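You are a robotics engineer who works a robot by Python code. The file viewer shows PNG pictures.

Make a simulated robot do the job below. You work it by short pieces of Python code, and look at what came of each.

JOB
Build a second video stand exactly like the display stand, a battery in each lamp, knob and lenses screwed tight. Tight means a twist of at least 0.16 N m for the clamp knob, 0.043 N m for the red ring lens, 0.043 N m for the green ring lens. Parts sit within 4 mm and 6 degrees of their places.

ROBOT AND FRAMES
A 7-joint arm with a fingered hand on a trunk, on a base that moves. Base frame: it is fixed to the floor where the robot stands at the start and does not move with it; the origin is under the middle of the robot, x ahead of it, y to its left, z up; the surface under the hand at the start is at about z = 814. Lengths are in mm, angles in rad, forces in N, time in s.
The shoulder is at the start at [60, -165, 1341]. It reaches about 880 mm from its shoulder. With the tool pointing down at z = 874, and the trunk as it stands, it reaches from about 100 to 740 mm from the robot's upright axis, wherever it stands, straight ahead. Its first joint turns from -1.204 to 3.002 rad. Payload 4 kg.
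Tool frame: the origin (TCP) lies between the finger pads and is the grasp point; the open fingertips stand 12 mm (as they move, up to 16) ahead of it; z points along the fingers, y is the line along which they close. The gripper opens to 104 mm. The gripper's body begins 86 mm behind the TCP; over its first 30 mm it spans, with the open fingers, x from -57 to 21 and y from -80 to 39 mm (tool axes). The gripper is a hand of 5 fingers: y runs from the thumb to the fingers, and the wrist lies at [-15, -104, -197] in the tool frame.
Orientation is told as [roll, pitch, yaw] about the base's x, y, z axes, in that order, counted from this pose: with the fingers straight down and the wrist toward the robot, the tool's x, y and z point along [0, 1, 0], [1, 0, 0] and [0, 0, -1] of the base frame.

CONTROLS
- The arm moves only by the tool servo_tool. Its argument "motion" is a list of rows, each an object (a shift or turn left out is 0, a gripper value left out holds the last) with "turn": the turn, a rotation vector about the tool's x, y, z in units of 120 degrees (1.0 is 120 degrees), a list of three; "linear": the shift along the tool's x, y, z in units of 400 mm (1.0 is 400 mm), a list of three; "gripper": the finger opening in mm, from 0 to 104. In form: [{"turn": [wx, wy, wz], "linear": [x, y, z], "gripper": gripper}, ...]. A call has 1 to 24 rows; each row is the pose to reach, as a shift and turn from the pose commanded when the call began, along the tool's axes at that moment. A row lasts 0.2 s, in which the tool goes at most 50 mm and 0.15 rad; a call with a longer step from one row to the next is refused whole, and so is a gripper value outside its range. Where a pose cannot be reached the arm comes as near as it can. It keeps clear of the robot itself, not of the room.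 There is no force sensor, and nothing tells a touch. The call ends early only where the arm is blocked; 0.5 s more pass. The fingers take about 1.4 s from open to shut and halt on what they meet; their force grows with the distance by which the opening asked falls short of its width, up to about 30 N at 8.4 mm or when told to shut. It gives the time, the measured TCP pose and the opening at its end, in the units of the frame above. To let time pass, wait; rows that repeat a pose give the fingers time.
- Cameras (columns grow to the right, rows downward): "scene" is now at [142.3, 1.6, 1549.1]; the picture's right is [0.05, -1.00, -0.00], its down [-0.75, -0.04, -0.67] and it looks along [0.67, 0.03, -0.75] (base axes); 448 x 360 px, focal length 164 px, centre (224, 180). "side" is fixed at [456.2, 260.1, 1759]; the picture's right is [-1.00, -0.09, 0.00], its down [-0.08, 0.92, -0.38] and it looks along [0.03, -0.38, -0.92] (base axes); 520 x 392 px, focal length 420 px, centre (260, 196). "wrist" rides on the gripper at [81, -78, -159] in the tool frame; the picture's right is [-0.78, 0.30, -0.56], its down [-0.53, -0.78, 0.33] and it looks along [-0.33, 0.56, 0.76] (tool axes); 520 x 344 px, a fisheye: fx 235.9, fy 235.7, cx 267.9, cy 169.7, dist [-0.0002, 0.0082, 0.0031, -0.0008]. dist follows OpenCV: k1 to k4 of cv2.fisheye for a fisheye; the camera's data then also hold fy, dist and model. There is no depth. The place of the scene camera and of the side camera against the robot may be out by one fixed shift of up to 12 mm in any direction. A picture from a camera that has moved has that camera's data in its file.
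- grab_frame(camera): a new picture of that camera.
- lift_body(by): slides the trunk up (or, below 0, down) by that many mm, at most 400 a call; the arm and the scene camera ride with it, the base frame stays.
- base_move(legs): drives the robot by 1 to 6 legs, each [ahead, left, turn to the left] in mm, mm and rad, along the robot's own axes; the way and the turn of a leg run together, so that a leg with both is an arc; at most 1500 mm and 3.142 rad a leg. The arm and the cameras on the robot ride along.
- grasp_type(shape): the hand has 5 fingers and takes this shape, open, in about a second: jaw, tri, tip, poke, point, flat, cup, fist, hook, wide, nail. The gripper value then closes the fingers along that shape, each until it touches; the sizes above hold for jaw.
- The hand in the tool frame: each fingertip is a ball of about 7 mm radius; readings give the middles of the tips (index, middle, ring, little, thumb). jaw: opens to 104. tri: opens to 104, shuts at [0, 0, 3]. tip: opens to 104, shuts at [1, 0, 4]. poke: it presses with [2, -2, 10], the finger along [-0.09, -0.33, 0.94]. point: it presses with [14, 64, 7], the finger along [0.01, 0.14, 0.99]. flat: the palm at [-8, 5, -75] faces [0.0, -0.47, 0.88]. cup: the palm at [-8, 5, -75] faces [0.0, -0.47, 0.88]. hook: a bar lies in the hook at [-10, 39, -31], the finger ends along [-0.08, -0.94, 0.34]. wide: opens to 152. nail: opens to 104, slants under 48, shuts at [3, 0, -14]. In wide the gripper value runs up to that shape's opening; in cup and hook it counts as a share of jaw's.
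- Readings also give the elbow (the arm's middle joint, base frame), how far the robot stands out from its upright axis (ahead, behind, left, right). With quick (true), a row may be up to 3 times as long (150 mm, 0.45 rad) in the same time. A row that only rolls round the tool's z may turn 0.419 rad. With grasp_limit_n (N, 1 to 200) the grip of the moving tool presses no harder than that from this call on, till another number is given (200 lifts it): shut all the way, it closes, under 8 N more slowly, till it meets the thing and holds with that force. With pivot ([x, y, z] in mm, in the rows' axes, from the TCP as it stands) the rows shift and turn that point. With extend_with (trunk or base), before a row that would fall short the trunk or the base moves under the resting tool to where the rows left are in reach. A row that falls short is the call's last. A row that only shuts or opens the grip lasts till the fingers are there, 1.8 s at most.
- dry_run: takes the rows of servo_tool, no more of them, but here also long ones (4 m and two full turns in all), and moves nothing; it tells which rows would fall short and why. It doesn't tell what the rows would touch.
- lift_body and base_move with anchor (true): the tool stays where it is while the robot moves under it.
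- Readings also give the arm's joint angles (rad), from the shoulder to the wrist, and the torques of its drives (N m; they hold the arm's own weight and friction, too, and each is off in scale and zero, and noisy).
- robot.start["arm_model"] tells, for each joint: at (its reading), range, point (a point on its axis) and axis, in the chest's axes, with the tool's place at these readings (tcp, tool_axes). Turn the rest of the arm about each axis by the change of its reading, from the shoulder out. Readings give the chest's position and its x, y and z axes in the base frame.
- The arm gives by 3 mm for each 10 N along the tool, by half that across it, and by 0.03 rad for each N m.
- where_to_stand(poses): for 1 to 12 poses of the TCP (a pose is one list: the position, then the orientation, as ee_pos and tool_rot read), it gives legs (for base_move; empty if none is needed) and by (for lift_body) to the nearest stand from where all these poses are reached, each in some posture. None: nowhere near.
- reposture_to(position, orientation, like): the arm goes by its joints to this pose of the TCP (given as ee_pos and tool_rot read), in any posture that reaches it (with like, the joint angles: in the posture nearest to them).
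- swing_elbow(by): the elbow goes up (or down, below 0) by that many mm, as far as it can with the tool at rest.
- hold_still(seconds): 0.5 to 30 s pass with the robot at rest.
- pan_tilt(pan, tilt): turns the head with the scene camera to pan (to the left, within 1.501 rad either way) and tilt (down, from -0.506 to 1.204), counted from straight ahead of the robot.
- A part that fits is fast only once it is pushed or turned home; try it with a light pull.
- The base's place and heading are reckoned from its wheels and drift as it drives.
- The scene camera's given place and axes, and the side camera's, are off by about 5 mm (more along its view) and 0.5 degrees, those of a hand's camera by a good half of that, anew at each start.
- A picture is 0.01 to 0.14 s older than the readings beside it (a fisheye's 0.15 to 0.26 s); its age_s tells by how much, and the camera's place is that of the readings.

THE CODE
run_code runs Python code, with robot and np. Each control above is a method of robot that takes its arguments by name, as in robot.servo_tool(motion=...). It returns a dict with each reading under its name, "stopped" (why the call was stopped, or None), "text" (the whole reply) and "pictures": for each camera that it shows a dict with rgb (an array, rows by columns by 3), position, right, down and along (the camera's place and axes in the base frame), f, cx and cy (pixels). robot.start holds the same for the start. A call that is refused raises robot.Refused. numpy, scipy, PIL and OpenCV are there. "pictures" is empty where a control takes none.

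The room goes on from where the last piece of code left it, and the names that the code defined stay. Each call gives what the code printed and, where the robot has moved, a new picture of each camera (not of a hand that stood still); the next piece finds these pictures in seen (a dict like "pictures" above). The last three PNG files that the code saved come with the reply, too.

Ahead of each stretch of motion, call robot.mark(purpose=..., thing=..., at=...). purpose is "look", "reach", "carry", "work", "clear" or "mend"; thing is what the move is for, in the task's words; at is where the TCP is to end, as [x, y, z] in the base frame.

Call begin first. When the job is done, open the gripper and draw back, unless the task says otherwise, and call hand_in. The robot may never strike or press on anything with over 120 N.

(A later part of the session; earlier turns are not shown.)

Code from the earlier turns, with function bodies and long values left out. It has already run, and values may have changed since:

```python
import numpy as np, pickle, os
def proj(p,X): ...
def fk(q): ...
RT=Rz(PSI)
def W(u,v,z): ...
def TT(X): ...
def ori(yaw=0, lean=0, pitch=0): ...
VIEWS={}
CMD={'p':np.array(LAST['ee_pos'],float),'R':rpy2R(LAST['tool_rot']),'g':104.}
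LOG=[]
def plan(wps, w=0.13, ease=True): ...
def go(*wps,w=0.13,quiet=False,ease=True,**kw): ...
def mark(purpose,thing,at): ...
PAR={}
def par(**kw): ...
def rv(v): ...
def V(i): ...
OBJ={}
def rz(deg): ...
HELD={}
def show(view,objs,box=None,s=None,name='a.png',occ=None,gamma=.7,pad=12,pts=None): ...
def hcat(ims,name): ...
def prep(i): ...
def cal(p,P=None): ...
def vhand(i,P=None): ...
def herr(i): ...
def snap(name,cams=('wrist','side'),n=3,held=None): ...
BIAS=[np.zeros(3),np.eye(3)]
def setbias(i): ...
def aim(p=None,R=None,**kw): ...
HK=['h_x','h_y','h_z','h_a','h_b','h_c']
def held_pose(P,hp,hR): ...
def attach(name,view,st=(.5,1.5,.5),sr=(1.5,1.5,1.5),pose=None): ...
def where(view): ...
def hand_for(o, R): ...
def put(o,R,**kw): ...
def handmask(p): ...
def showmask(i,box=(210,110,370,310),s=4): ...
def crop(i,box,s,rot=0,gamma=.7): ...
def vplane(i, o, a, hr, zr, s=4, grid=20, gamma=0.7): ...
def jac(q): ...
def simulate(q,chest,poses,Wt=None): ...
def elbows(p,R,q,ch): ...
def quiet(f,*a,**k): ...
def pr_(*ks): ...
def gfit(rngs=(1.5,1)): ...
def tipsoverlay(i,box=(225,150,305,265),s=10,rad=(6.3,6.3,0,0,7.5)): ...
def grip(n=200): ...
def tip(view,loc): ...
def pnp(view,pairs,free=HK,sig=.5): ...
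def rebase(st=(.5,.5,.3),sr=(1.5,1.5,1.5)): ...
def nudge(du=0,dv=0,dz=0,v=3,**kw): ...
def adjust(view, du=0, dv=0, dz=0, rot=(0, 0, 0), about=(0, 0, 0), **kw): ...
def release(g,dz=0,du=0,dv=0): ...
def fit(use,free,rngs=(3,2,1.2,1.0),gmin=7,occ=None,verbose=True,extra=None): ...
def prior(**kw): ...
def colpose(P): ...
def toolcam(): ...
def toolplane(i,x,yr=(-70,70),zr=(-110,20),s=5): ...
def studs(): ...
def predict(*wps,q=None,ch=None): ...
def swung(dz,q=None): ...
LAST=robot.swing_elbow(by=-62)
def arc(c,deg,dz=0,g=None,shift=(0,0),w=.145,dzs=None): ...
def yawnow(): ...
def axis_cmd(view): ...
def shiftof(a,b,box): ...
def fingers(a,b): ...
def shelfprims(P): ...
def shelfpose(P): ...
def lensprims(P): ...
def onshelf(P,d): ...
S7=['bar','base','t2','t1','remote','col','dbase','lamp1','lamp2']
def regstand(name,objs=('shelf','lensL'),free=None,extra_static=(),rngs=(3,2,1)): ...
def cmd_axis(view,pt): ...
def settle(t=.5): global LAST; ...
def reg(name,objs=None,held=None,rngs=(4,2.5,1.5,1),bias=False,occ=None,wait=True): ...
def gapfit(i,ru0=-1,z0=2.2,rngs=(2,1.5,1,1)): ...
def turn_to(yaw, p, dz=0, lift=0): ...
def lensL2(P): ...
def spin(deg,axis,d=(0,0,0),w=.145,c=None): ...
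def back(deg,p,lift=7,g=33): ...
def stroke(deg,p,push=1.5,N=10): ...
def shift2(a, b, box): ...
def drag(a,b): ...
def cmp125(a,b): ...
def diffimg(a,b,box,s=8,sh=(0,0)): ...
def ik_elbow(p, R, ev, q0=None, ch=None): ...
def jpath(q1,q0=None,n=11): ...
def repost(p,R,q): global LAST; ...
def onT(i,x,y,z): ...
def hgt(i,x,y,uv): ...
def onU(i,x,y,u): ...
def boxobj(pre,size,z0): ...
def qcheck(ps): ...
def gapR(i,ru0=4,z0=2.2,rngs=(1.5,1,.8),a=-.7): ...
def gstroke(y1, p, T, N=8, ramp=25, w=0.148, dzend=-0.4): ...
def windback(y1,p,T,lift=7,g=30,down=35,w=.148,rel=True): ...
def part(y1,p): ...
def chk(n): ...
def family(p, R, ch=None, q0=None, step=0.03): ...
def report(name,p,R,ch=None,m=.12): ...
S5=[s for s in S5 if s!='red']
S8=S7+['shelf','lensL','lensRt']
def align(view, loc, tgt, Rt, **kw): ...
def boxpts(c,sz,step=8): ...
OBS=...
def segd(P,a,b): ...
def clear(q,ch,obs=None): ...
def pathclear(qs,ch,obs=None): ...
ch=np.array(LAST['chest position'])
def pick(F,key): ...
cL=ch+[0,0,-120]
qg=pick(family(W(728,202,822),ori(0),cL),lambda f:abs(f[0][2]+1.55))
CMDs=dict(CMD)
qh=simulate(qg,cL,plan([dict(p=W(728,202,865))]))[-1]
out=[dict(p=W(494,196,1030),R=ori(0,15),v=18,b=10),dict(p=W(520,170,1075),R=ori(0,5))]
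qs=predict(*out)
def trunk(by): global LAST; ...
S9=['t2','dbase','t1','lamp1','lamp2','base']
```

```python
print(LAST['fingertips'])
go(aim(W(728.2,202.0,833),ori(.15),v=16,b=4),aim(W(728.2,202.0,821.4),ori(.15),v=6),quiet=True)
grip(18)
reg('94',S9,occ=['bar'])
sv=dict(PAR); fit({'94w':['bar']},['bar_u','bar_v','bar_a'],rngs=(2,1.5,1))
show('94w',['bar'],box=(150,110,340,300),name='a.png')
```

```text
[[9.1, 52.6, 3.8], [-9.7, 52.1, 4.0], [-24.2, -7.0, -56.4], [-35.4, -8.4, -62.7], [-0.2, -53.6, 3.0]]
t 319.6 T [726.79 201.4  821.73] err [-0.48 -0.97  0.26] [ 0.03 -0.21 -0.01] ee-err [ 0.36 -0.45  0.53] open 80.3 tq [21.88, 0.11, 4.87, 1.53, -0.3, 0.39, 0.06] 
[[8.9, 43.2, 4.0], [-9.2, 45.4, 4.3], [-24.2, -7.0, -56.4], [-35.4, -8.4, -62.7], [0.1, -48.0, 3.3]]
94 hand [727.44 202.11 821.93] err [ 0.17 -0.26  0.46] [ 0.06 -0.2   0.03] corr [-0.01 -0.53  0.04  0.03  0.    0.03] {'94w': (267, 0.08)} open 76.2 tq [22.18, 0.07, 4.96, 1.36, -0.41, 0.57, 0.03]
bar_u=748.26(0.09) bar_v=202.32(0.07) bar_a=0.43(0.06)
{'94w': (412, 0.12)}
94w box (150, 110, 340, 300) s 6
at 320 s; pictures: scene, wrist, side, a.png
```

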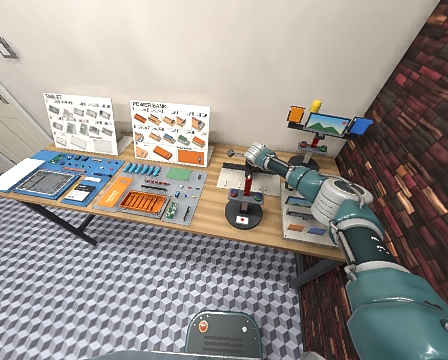

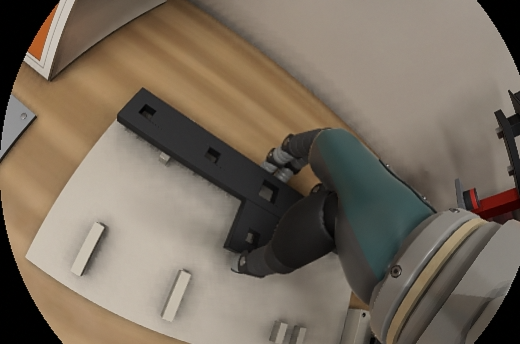

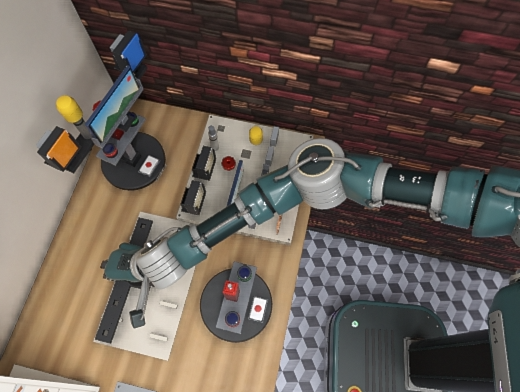

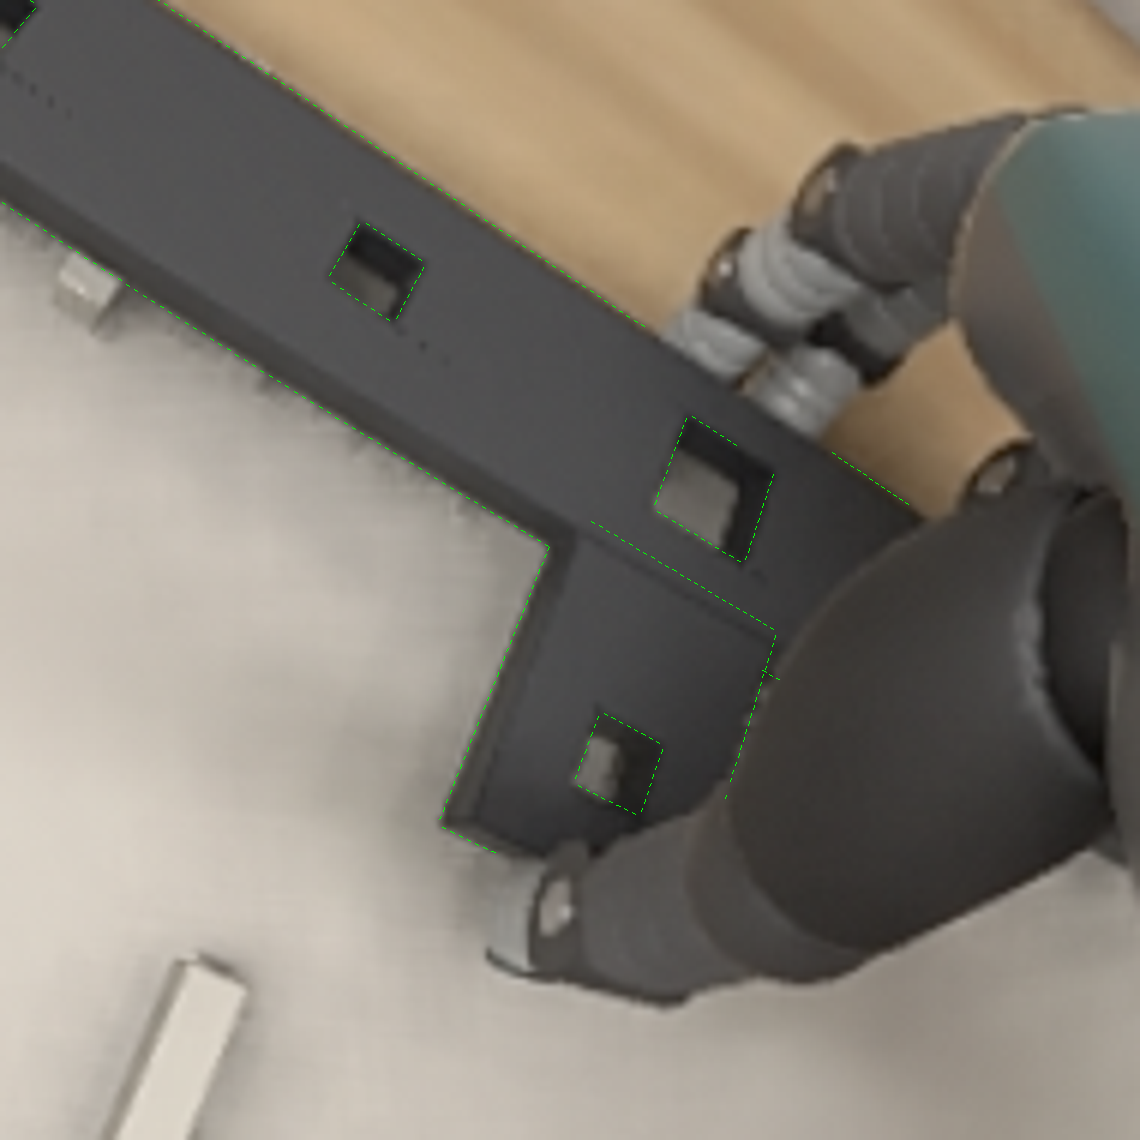

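```python
attach('bar','94w',st=(.6,.8,.8),sr=(2,3,2))
S7=[s for s in S7 if s!='bar']; S8=[s for s in S8 if s!='bar']; S5=[s for s in S5 if s!='bar']
mark('carry','bar',W(472.5,201.6,1022))
go(dict(p=CMD['p']+[0,0,10],v=5),dict(p=CMD['p']+[0,0,43],v=18),quiet=True)
reg('95',S9,held='bar',occ=['bar'])
fit({'95w':['bar'],'95s':['bar']},HK,rngs=(4,3,2,1))
where('95w'); print(LAST['fingertips'])
show('95w',['bar'],box=(90,70,340,300),name='a.png')
```

```text
in hand [ 0.25 20.83 -1.21]
95 hand [728.56 202.09 864.13] err [ 1.29 -0.27 -0.34] [ 0.06 -0.14  0.  ] corr [ 0.01 -0.12  0.23 -0.    0.01  0.04] {'95w': (319, 0.07)} open 73.3 tq [22.54, 0.15, 5.7, 1.49, -0.44, 0.53, 0.05]
h_x=-0.42(0.09) h_y=-0.10(0.14) h_z=-0.15(0.26) h_a=0.02(0.22) h_b=0.37(0.32) h_c=-0.03(0.12)
{'95w': (423, 0.1), '95s': (212, 0.16)}
held at [749.29 201.88 865.57] rot [0.02 0.42 0.37]
[[7.6, 41.0, 4.6], [-9.5, 41.9, 4.0], [-24.6, -5.0, -65.9], [-36.9, -4.9, -71.0], [-0.5, -45.2, 2.3]]
95w box (90, 70, 340, 300) s 5
at 322 s; pictures: scene, wrist, side, a.png
```

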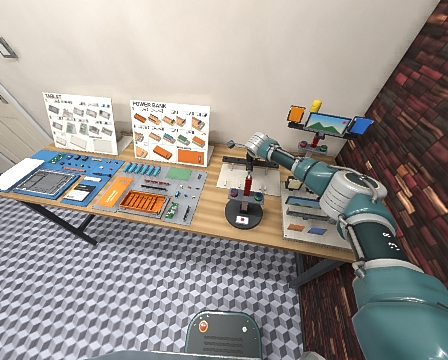

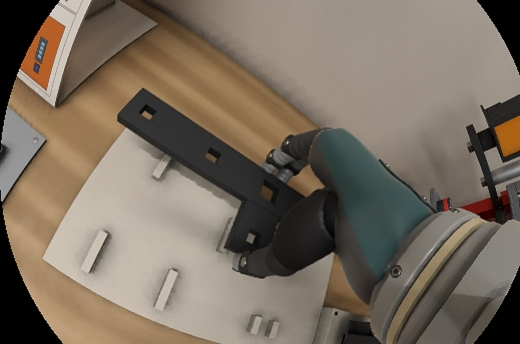

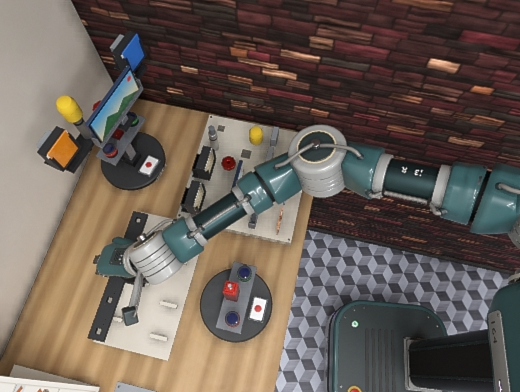

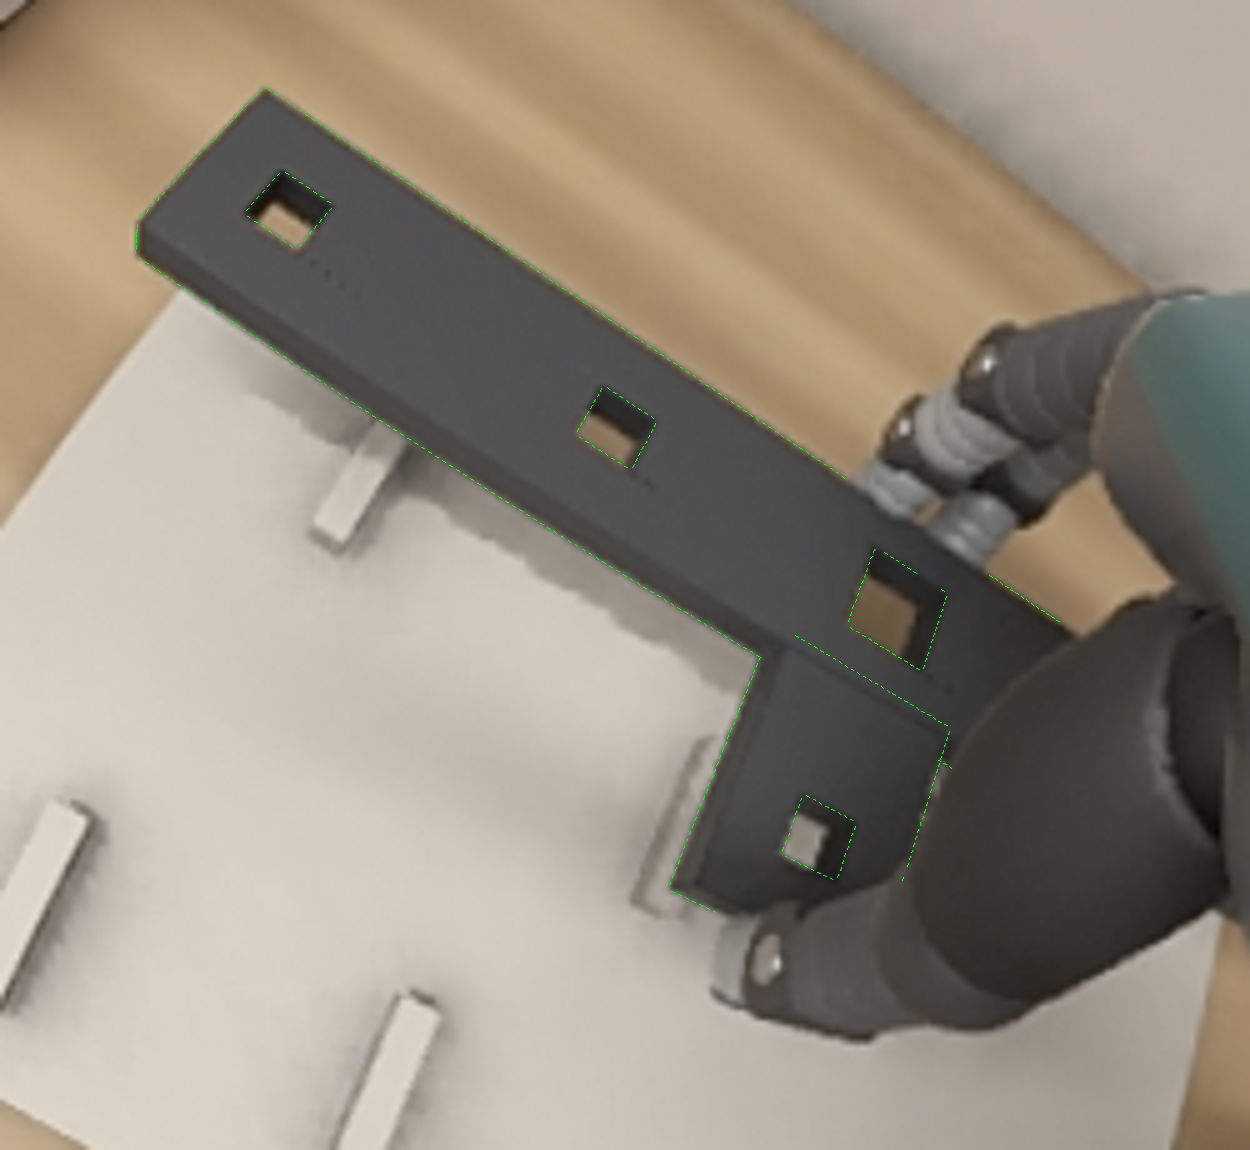

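```python
trunk(190)
BIAS[0]=np.zeros(3); BIAS[1]=np.eye(3)
hp,hR=hand_for([493.75,201.55,1036.5],rz(-.5)); print(TT(hp))
wps=[dict(p=W(690,202,1064),b=25),dict(p=hp+[0,0,28],R=hR,b=6),dict(p=hp+[0,0,12],R=hR,v=6)]
go(*wps,quiet=True)
S8=[s for s in S8 if s!='dbase']+['dbase']
reg('96',S8,held='bar',occ=['bar','redH'],bias=True)
fit({'96w':['bar'],'96s':['bar']},HK,rngs=(2,1))
fit({'96w':['redH']},['r_u','r_v','r_z','r_a'],rngs=(2,1.5,1),occ=['bar'])
where('96w'); print(LAST['fingertips'],TT(LAST['elbow']))
show('96w',['bar','redH','shelf'],box=(170,140,320,290),name='a.png')
```

```text
trunk [  1.1  -0.1 190.4] [ 728.56  201.74 1053.2 ] None [-906.0, 4.0]
[ 473.04  202.08 1034.91]
96 hand [ 473.63  200.76 1046.28] err [ 0.59 -1.32 -0.63] [-0.19 -0.02  0.25] corr [ 0.05  0.2   0.45  0.07  0.03 -0.05] {'96w': (680, 0.14)} open 73.3 tq [15.62, 1.68, 6.02, 2.9, -0.77, 0.06, 0.07]
h_x=-0.40(0.08) h_y=-0.04(0.11) h_z=0.06(0.21) h_a=0.09(0.17) h_b=0.13(0.31) h_c=0.01(0.08)
{'96w': (416, 0.11), '96s': (271, 0.28)}
r_u=540.76(1.14) r_v=164.74(0.98) r_z=868.07(2.82) r_a=-0.28(1.11)
{'96w': (72, 0.27)}
held at [ 494.4   200.34 1047.67] rot [-0.12 -0.25 -0.21]
[[7.6, 41.0, 4.6], [-9.5, 41.9, 4.0], [-24.6, -5.0, -65.9], [-36.9, -4.9, -71.0], [-0.5, -45.2, 2.3]] [ 332.39 -126.86 1283.5 ]
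96w box (170, 140, 320, 290) s 8
at 328 s; pictures: scene, wrist, side, a.png
```

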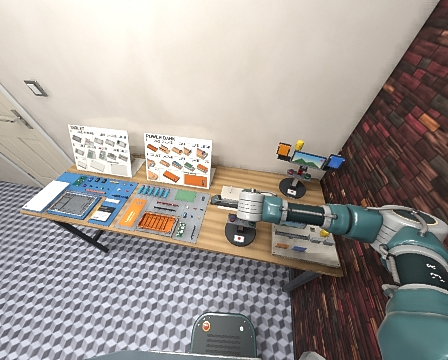

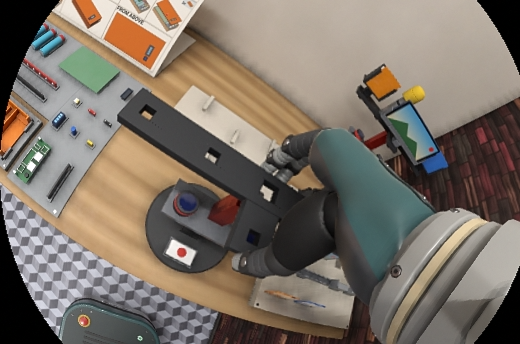

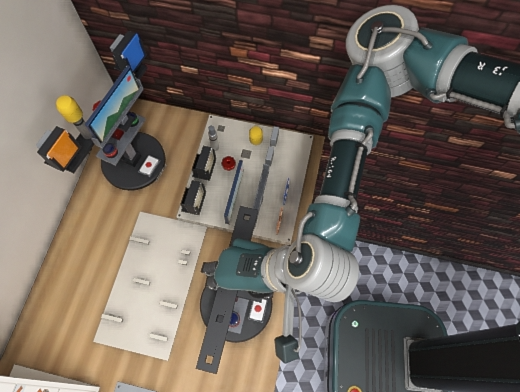

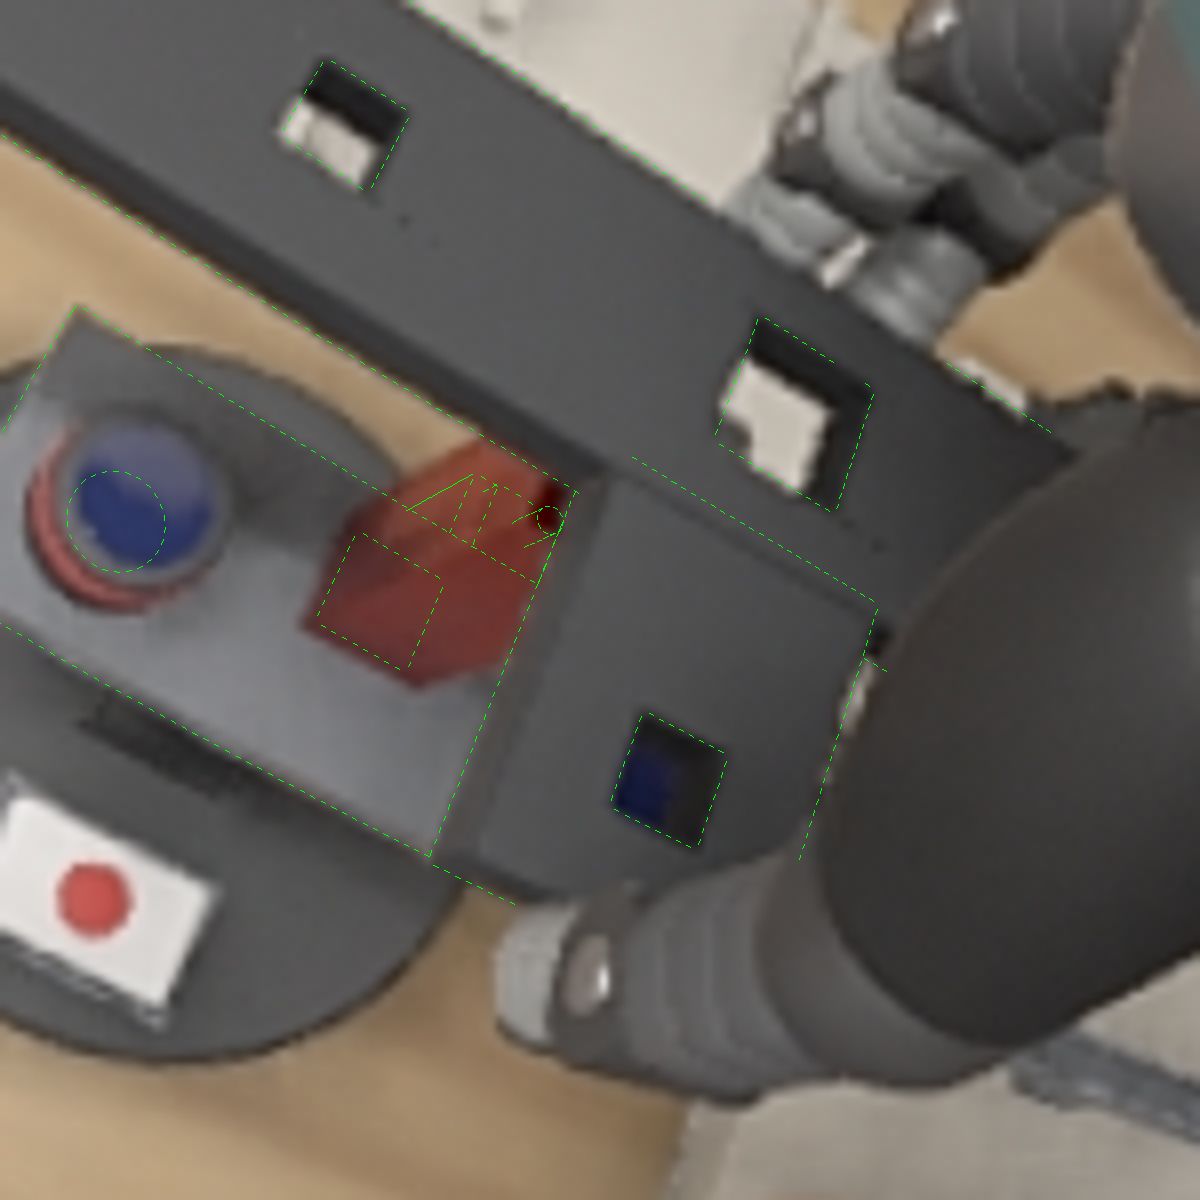

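```python
par(r_u=(493.75,.6),r_v=(201.55,.6),r_z=(1013.4,.5),r_a=(-.3,1))
go(align('96w',[0,0,0],[493.75,201.55,1033.8],rz(-.5),v=5),quiet=True)
reg('97',S8,held='bar',occ=['bar','redH'])
fit({'97w':['bar']},HK,rngs=(2,1))
where('97w')
show('97w',['bar','redH'],box=(200,150,310,260),name='a.png')
```

```text
shift [ -0.65   1.21 -13.87] rot [ 0.12  0.25 -0.29]
97 hand [ 473.53  202.66 1032.75] err [ 1.15 -0.75 -0.38] [-0.22 -0.19  0.05] corr [-0.65  0.34  0.22  0.03 -0.04 -0.01] {'97w': (691, 0.14)} open 73.3 tq [15.39, 1.57, 6.03, 3.11, -0.77, 0.02, 0.07]
h_x=-0.30(0.10) h_y=-0.10(0.17) h_z=-0.00(0.28) h_a=0.04(0.24) h_b=0.23(0.36) h_c=-0.04(0.15)
{'97w': (423, 0.11)}
held at [ 494.24  202.16 1034.18] rot [-0.09 -0.07 -0.75]
97w box (200, 150, 310, 260) s 11
at 329 s; pictures: scene, wrist, side, a.png
```

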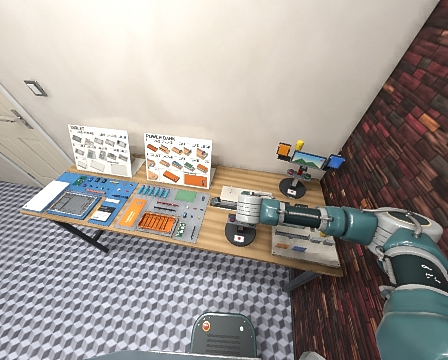

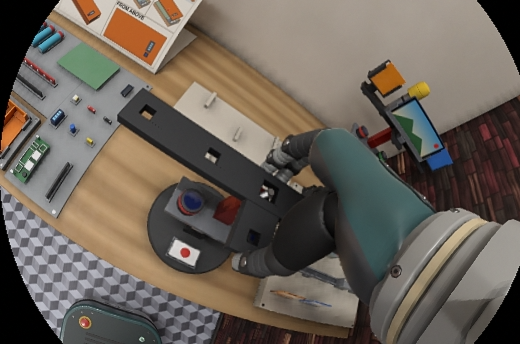

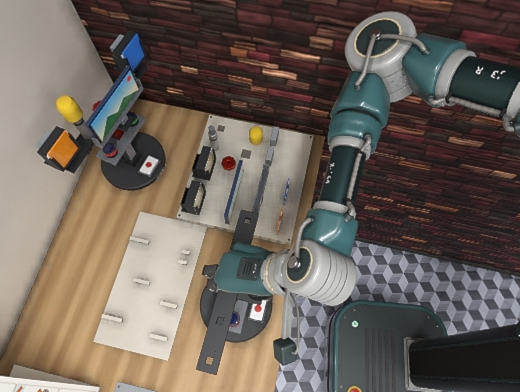

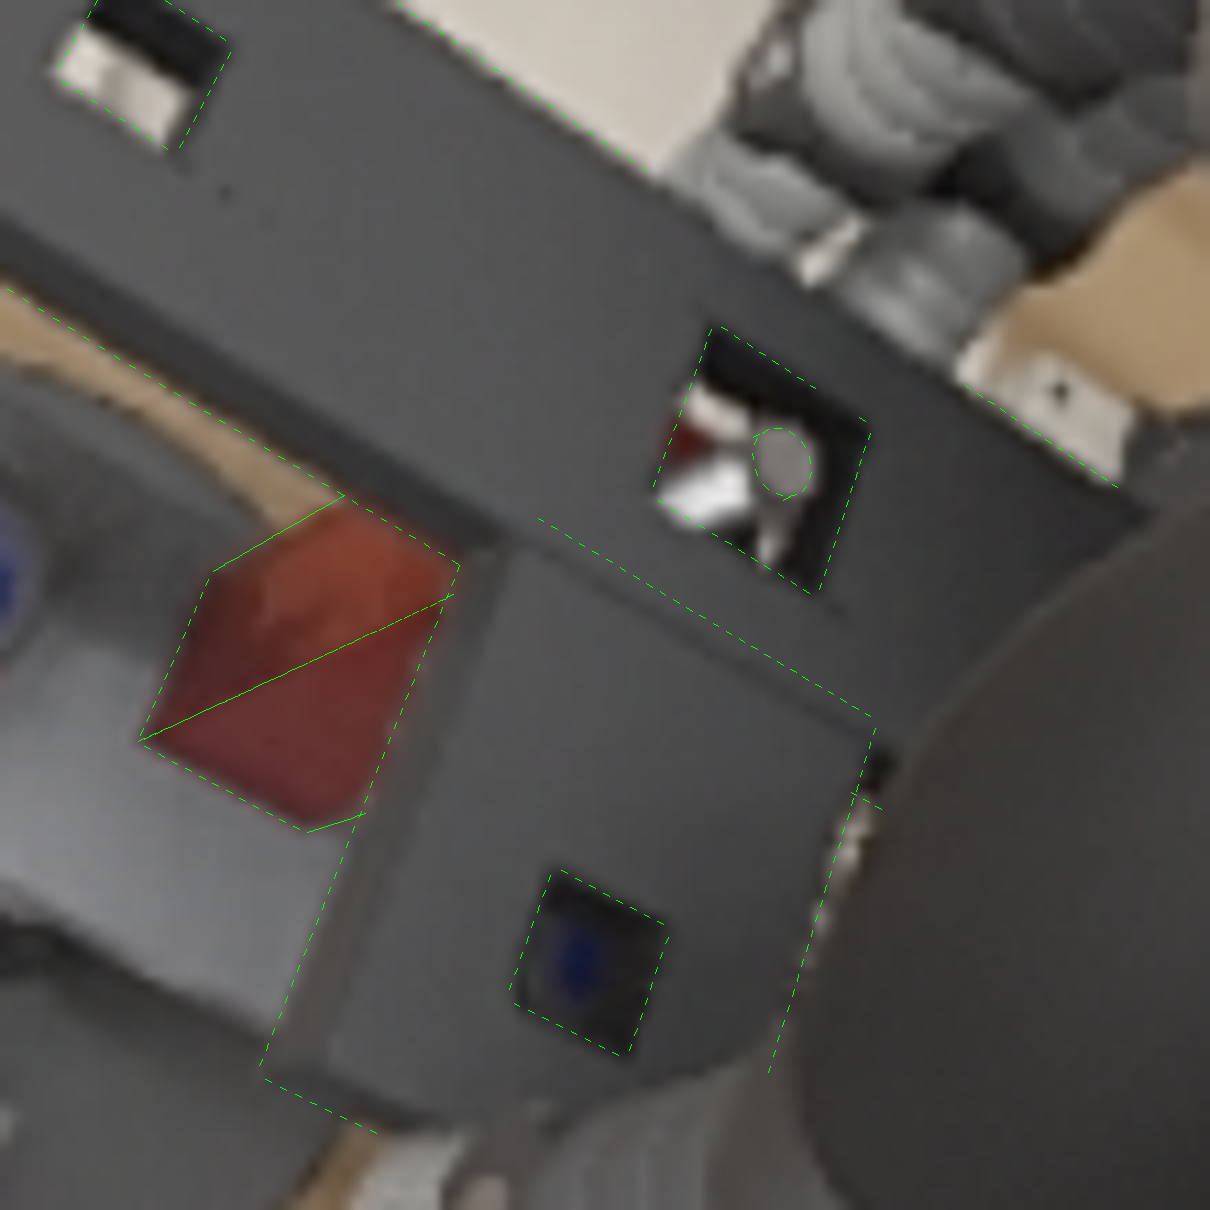

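```python
go(dict(p=CMD['p']+W(-.55,-.6,-1.2),v=2),dict(p=CMD['p']+W(-.55,-.6,-7),v=2),quiet=True)
reg('98',S8,held='bar',occ=['bar','redH'])
prior(h_z=(0,2),h_a=(0,4),h_b=(0,4))
fit({'98w':['bar']},HK,rngs=(3,2,1))
where('98w')
show('98w',['bar','redH'],box=(200,150,310,260),name='a.png')
```

```text
98 hand [ 472.75  202.42 1026.34] err [ 0.92 -0.39  0.21] [-0.26 -0.23  0.02] corr [-0.01  0.04  0.54  0.09 -0.   -0.03] {'98w': (698, 0.15)} open 73.4 tq [15.46, 0.72, 6.04, 3.71, -0.73, 0.34, 0.13]
h_x=-0.03(0.11) h_y=0.09(0.18) h_z=0.31(0.31) h_a=-0.68(0.26) h_b=0.45(0.36) h_c=0.80(0.16)
{'98w': (419, 0.11)}
held at [ 493.66  202.17 1027.47] rot [-0.84  0.11  0.05]
98w box (200, 150, 310, 260) s 11
at 332 s; pictures: scene, wrist, side, a.png
```

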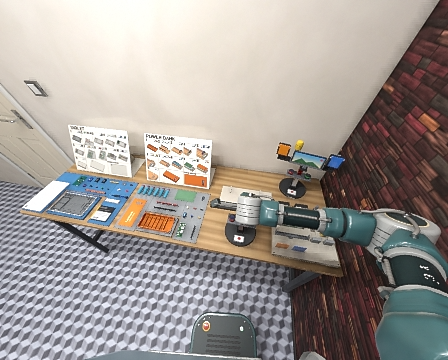

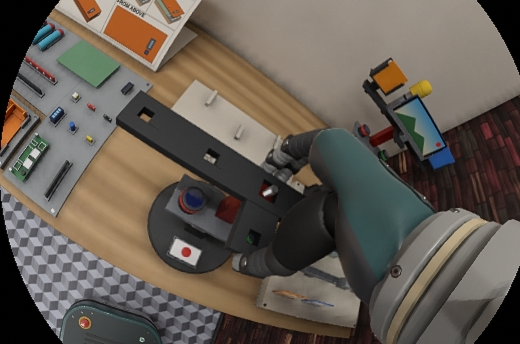

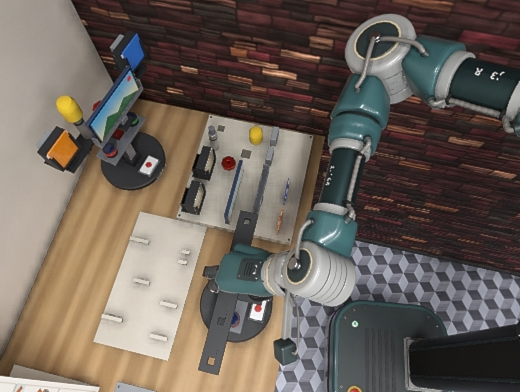

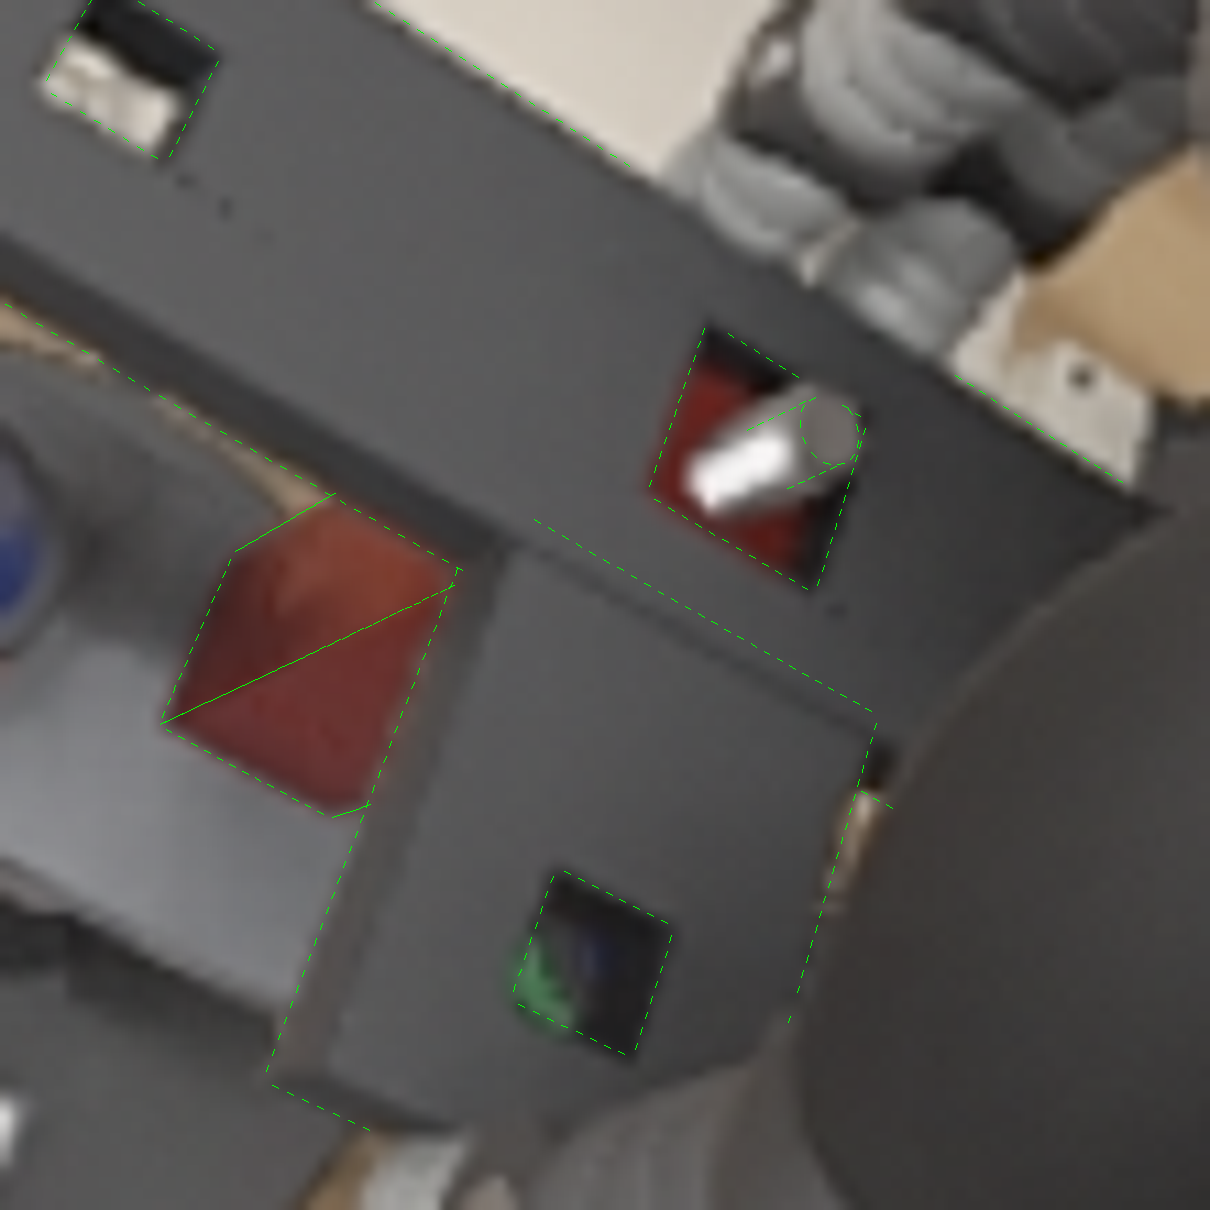

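```python
mark('work','bar',CMD['p']+W(0,0,-6))
nudge(0,-.4,-6.3,v=2,quiet=True)
reg('99',S8,held='bar',occ=['bar','redH'])
fit({'99w':['bar']},HK,rngs=(3,2,1))
o,R=where('99w')
show('99w',['bar','redH'],box=(100,80,310,270),name='a.png')
```

```text
99 hand [ 472.5   202.21 1023.25] err [ 0.67 -0.19  3.42] [ 0.02 -0.31  0.17] corr [-0.37 -0.06  0.33  0.2   0.23 -0.14] {'99w': (713, 0.2)} open 73.4 tq [11.45, 0.22, 3.82, 3.55, 0.22, 0.7, 0.15]
h_x=-0.60(0.10) h_y=0.13(0.19) h_z=-0.30(0.33) h_a=0.24(0.28) h_b=0.29(0.36) h_c=0.56(0.17)
{'99w': (408, 0.12)}
held at [ 493.43  201.44 1025.01] rot [ 0.36 -0.13 -0.03]
99w box (100, 80, 310, 270) s 6
at 333 s; pictures: scene, wrist, side, a.png
```

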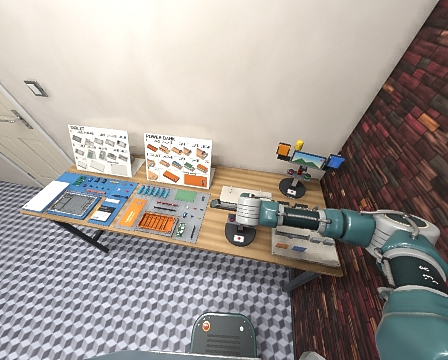

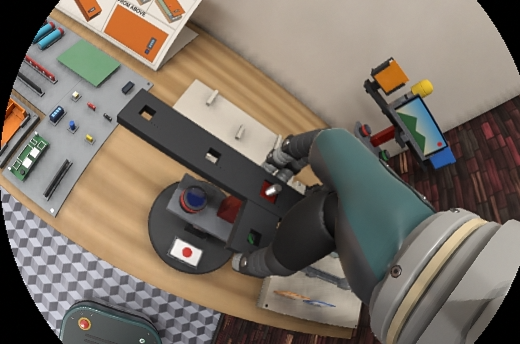

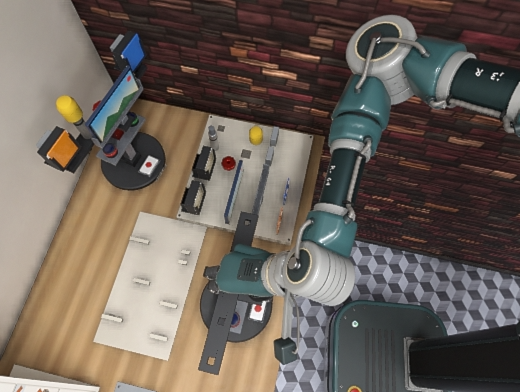

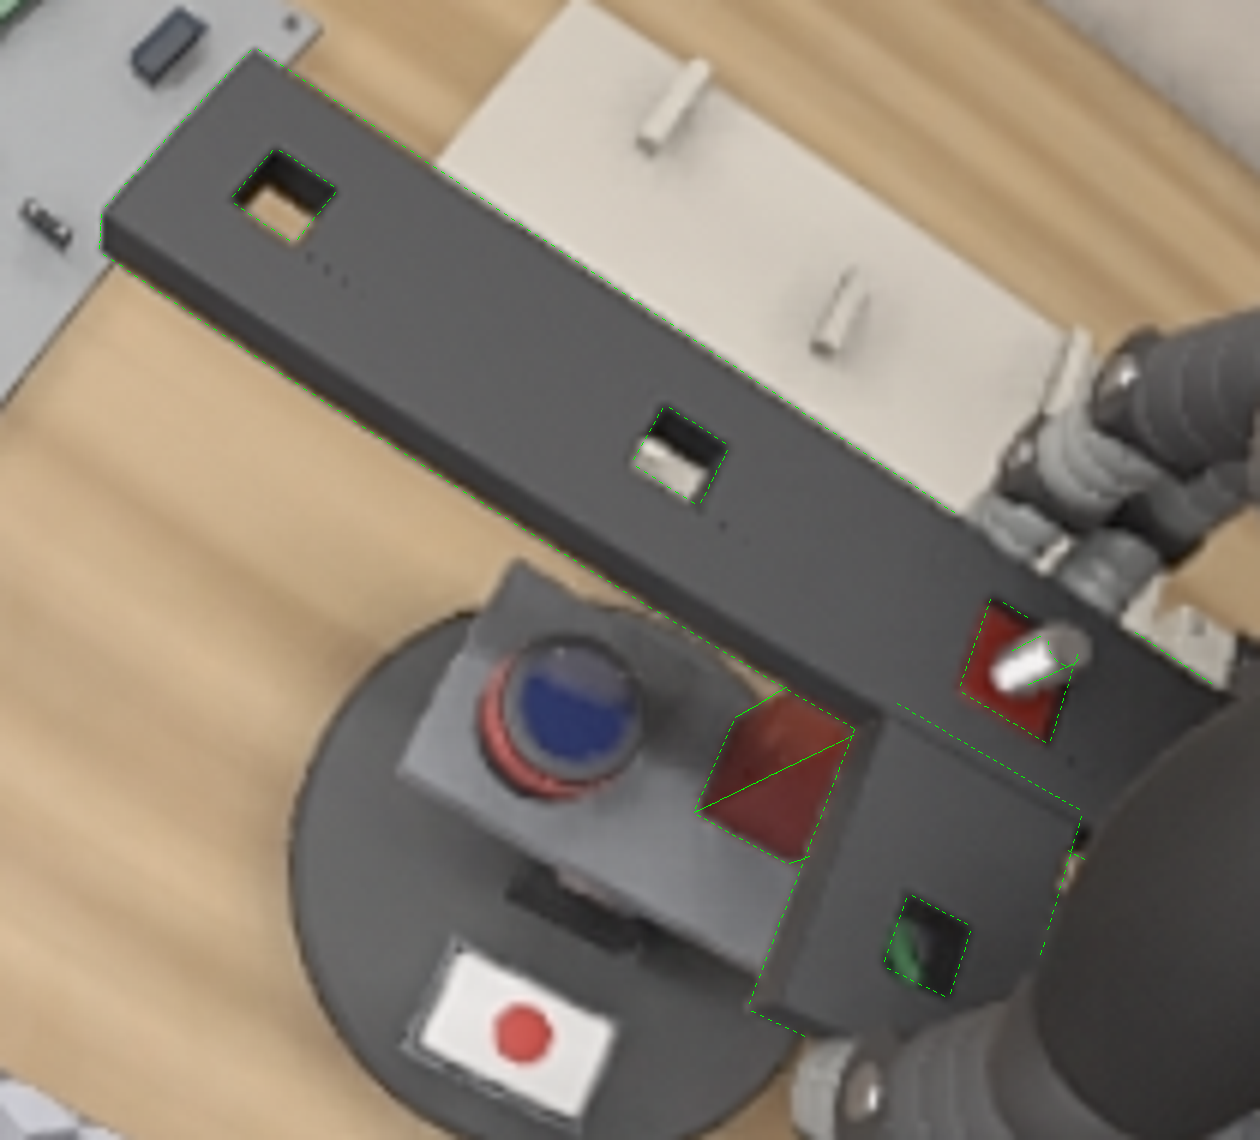

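```python
mark('clear','bar',W(472,195,1060))
release(90,dz=3.2); HELD.clear()
go(dict(p=W(472,200,1056),v=14),quiet=True)
par(bar_u=(493.7,.6),bar_v=(201.5,.6),bar_z=(1024,1),bar_a=(0,2),bar_ru=(0,2),bar_rv=(0,2))
_bar0=OBJ['bar']
OBJ['bar']=lambda P:((P.bar_u,P.bar_v,P.bar_z),rv(np.radians([P.bar_ru,P.bar_rv,P.bar_a])),_bar0(P)[2])
BK=['bar_u','bar_v','bar_z','bar_a','bar_ru','bar_rv']
reg('100',S8,occ=['bar','redH'])
fit({'100w':['bar','redH'],'100s':['bar']},BK+['r_u','r_v','r_z'],rngs=(3,2,1))
show('100w',['bar','redH'],box=(100,80,310,290),name='a.png')
```

```text
100 hand [ 472.37  200.51 1055.37] err [ 0.37  0.51 -0.63] [0.16 0.2  0.06] corr [ 0.24  0.58  0.11  0.09  0.05 -0.04] {'100w': (662, 0.14)} open 89.9 tq [14.53, 1.51, 5.6, 2.46, -0.65, 0.03, 0.06]
bar_u=493.51(0.11) bar_v=201.78(0.09) bar_z=1024.29(0.26) bar_a=-0.26(0.08) bar_ru=0.07(0.21) bar_rv=-0.47(0.41) r_u=493.92(0.24) r_v=201.50(0.21) r_z=1013.50(0.43)
{'100w': (507, 0.12), '100s': (266, 0.22)}
100w box (100, 80, 310, 290) s 6
at 336 s; pictures: scene, wrist, side, a.png
```

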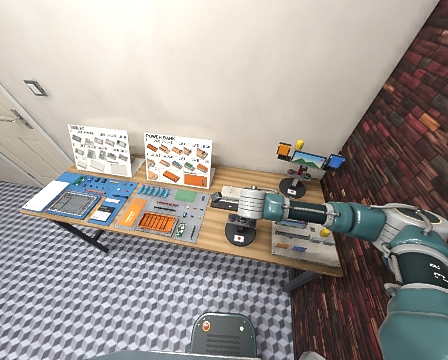

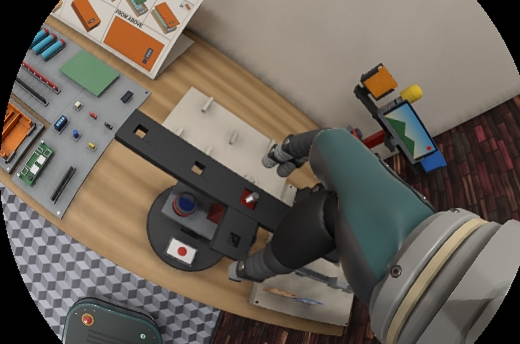

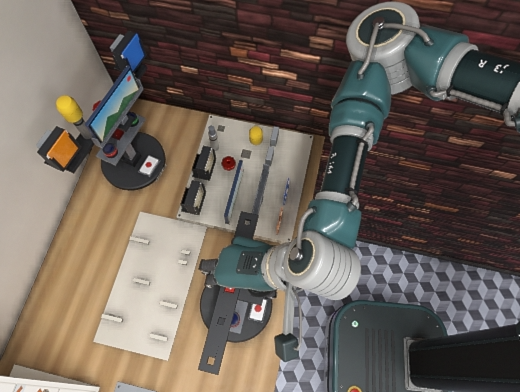

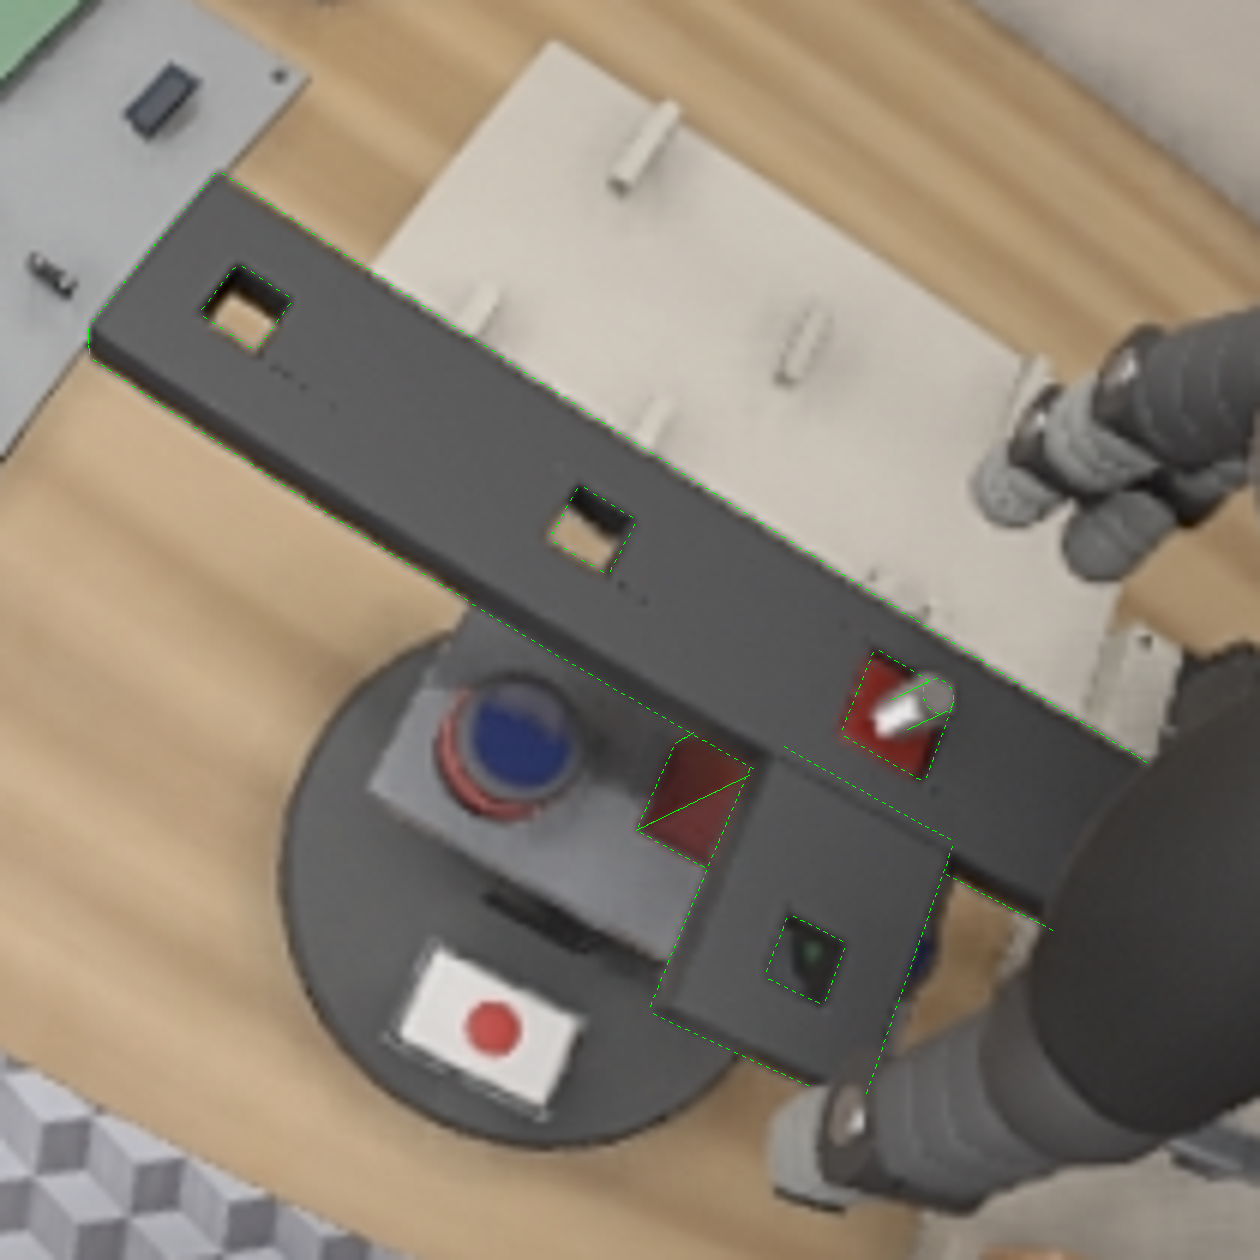

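```python
def around(i,X,r=30,s=8,gamma=.7):
    uv=proj(V(i),W(*X))[0]; h,w=VIEWS[i]['rgb'].shape[:2]
    box=(int(uv[0]-r),int(uv[1]-r),int(uv[0]+r),int(uv[1]+r)); print(i,box,TT(V(i)['position']).round()); return crop(i,box,s,gamma=gamma)
K=(592,-112,835)
hcat([around(i,K,26,7) for i in ['85w','11w','10w','69w']],'a.png')
hcat([around(i,K,16,11) for i in ['79w','100s','9w','12w']],'b.png')
hcat([around(i,(835,-82.6,1035),16,11) for i in ['93w','94w','4w','100s']],'c.png')
```

```text
85w (162, 141, 214, 193) [ 481.  -21. 1048.]
11w (74, 168, 126, 220) [ 562.  -83. 1032.]
10w (82, 182, 134, 234) [ 560.  -58. 1108.]
69w (178, 34, 230, 86) [ 388.  -92. 1019.]
79w (293, 106, 325, 138) [ 492.  267. 1113.]
100s (212, 149, 244, 181) [ 417.  313. 1759.]
9w (149, 209, 181, 241) [ 530.   15. 1131.]
12w (84, 179, 116, 211) [ 562.  -83. 1033.]
93w (490, 189, 522, 221) [ 651.  281. 1028.]
94w (514, 177, 546, 209) [649. 281. 985.]
4w (476, 81, 508, 113) [614. 192. 971.]
100s (86, 93, 118, 125) [ 417.  313. 1759.]
at 336 s; pictures: a.png, b.png, c.png
```

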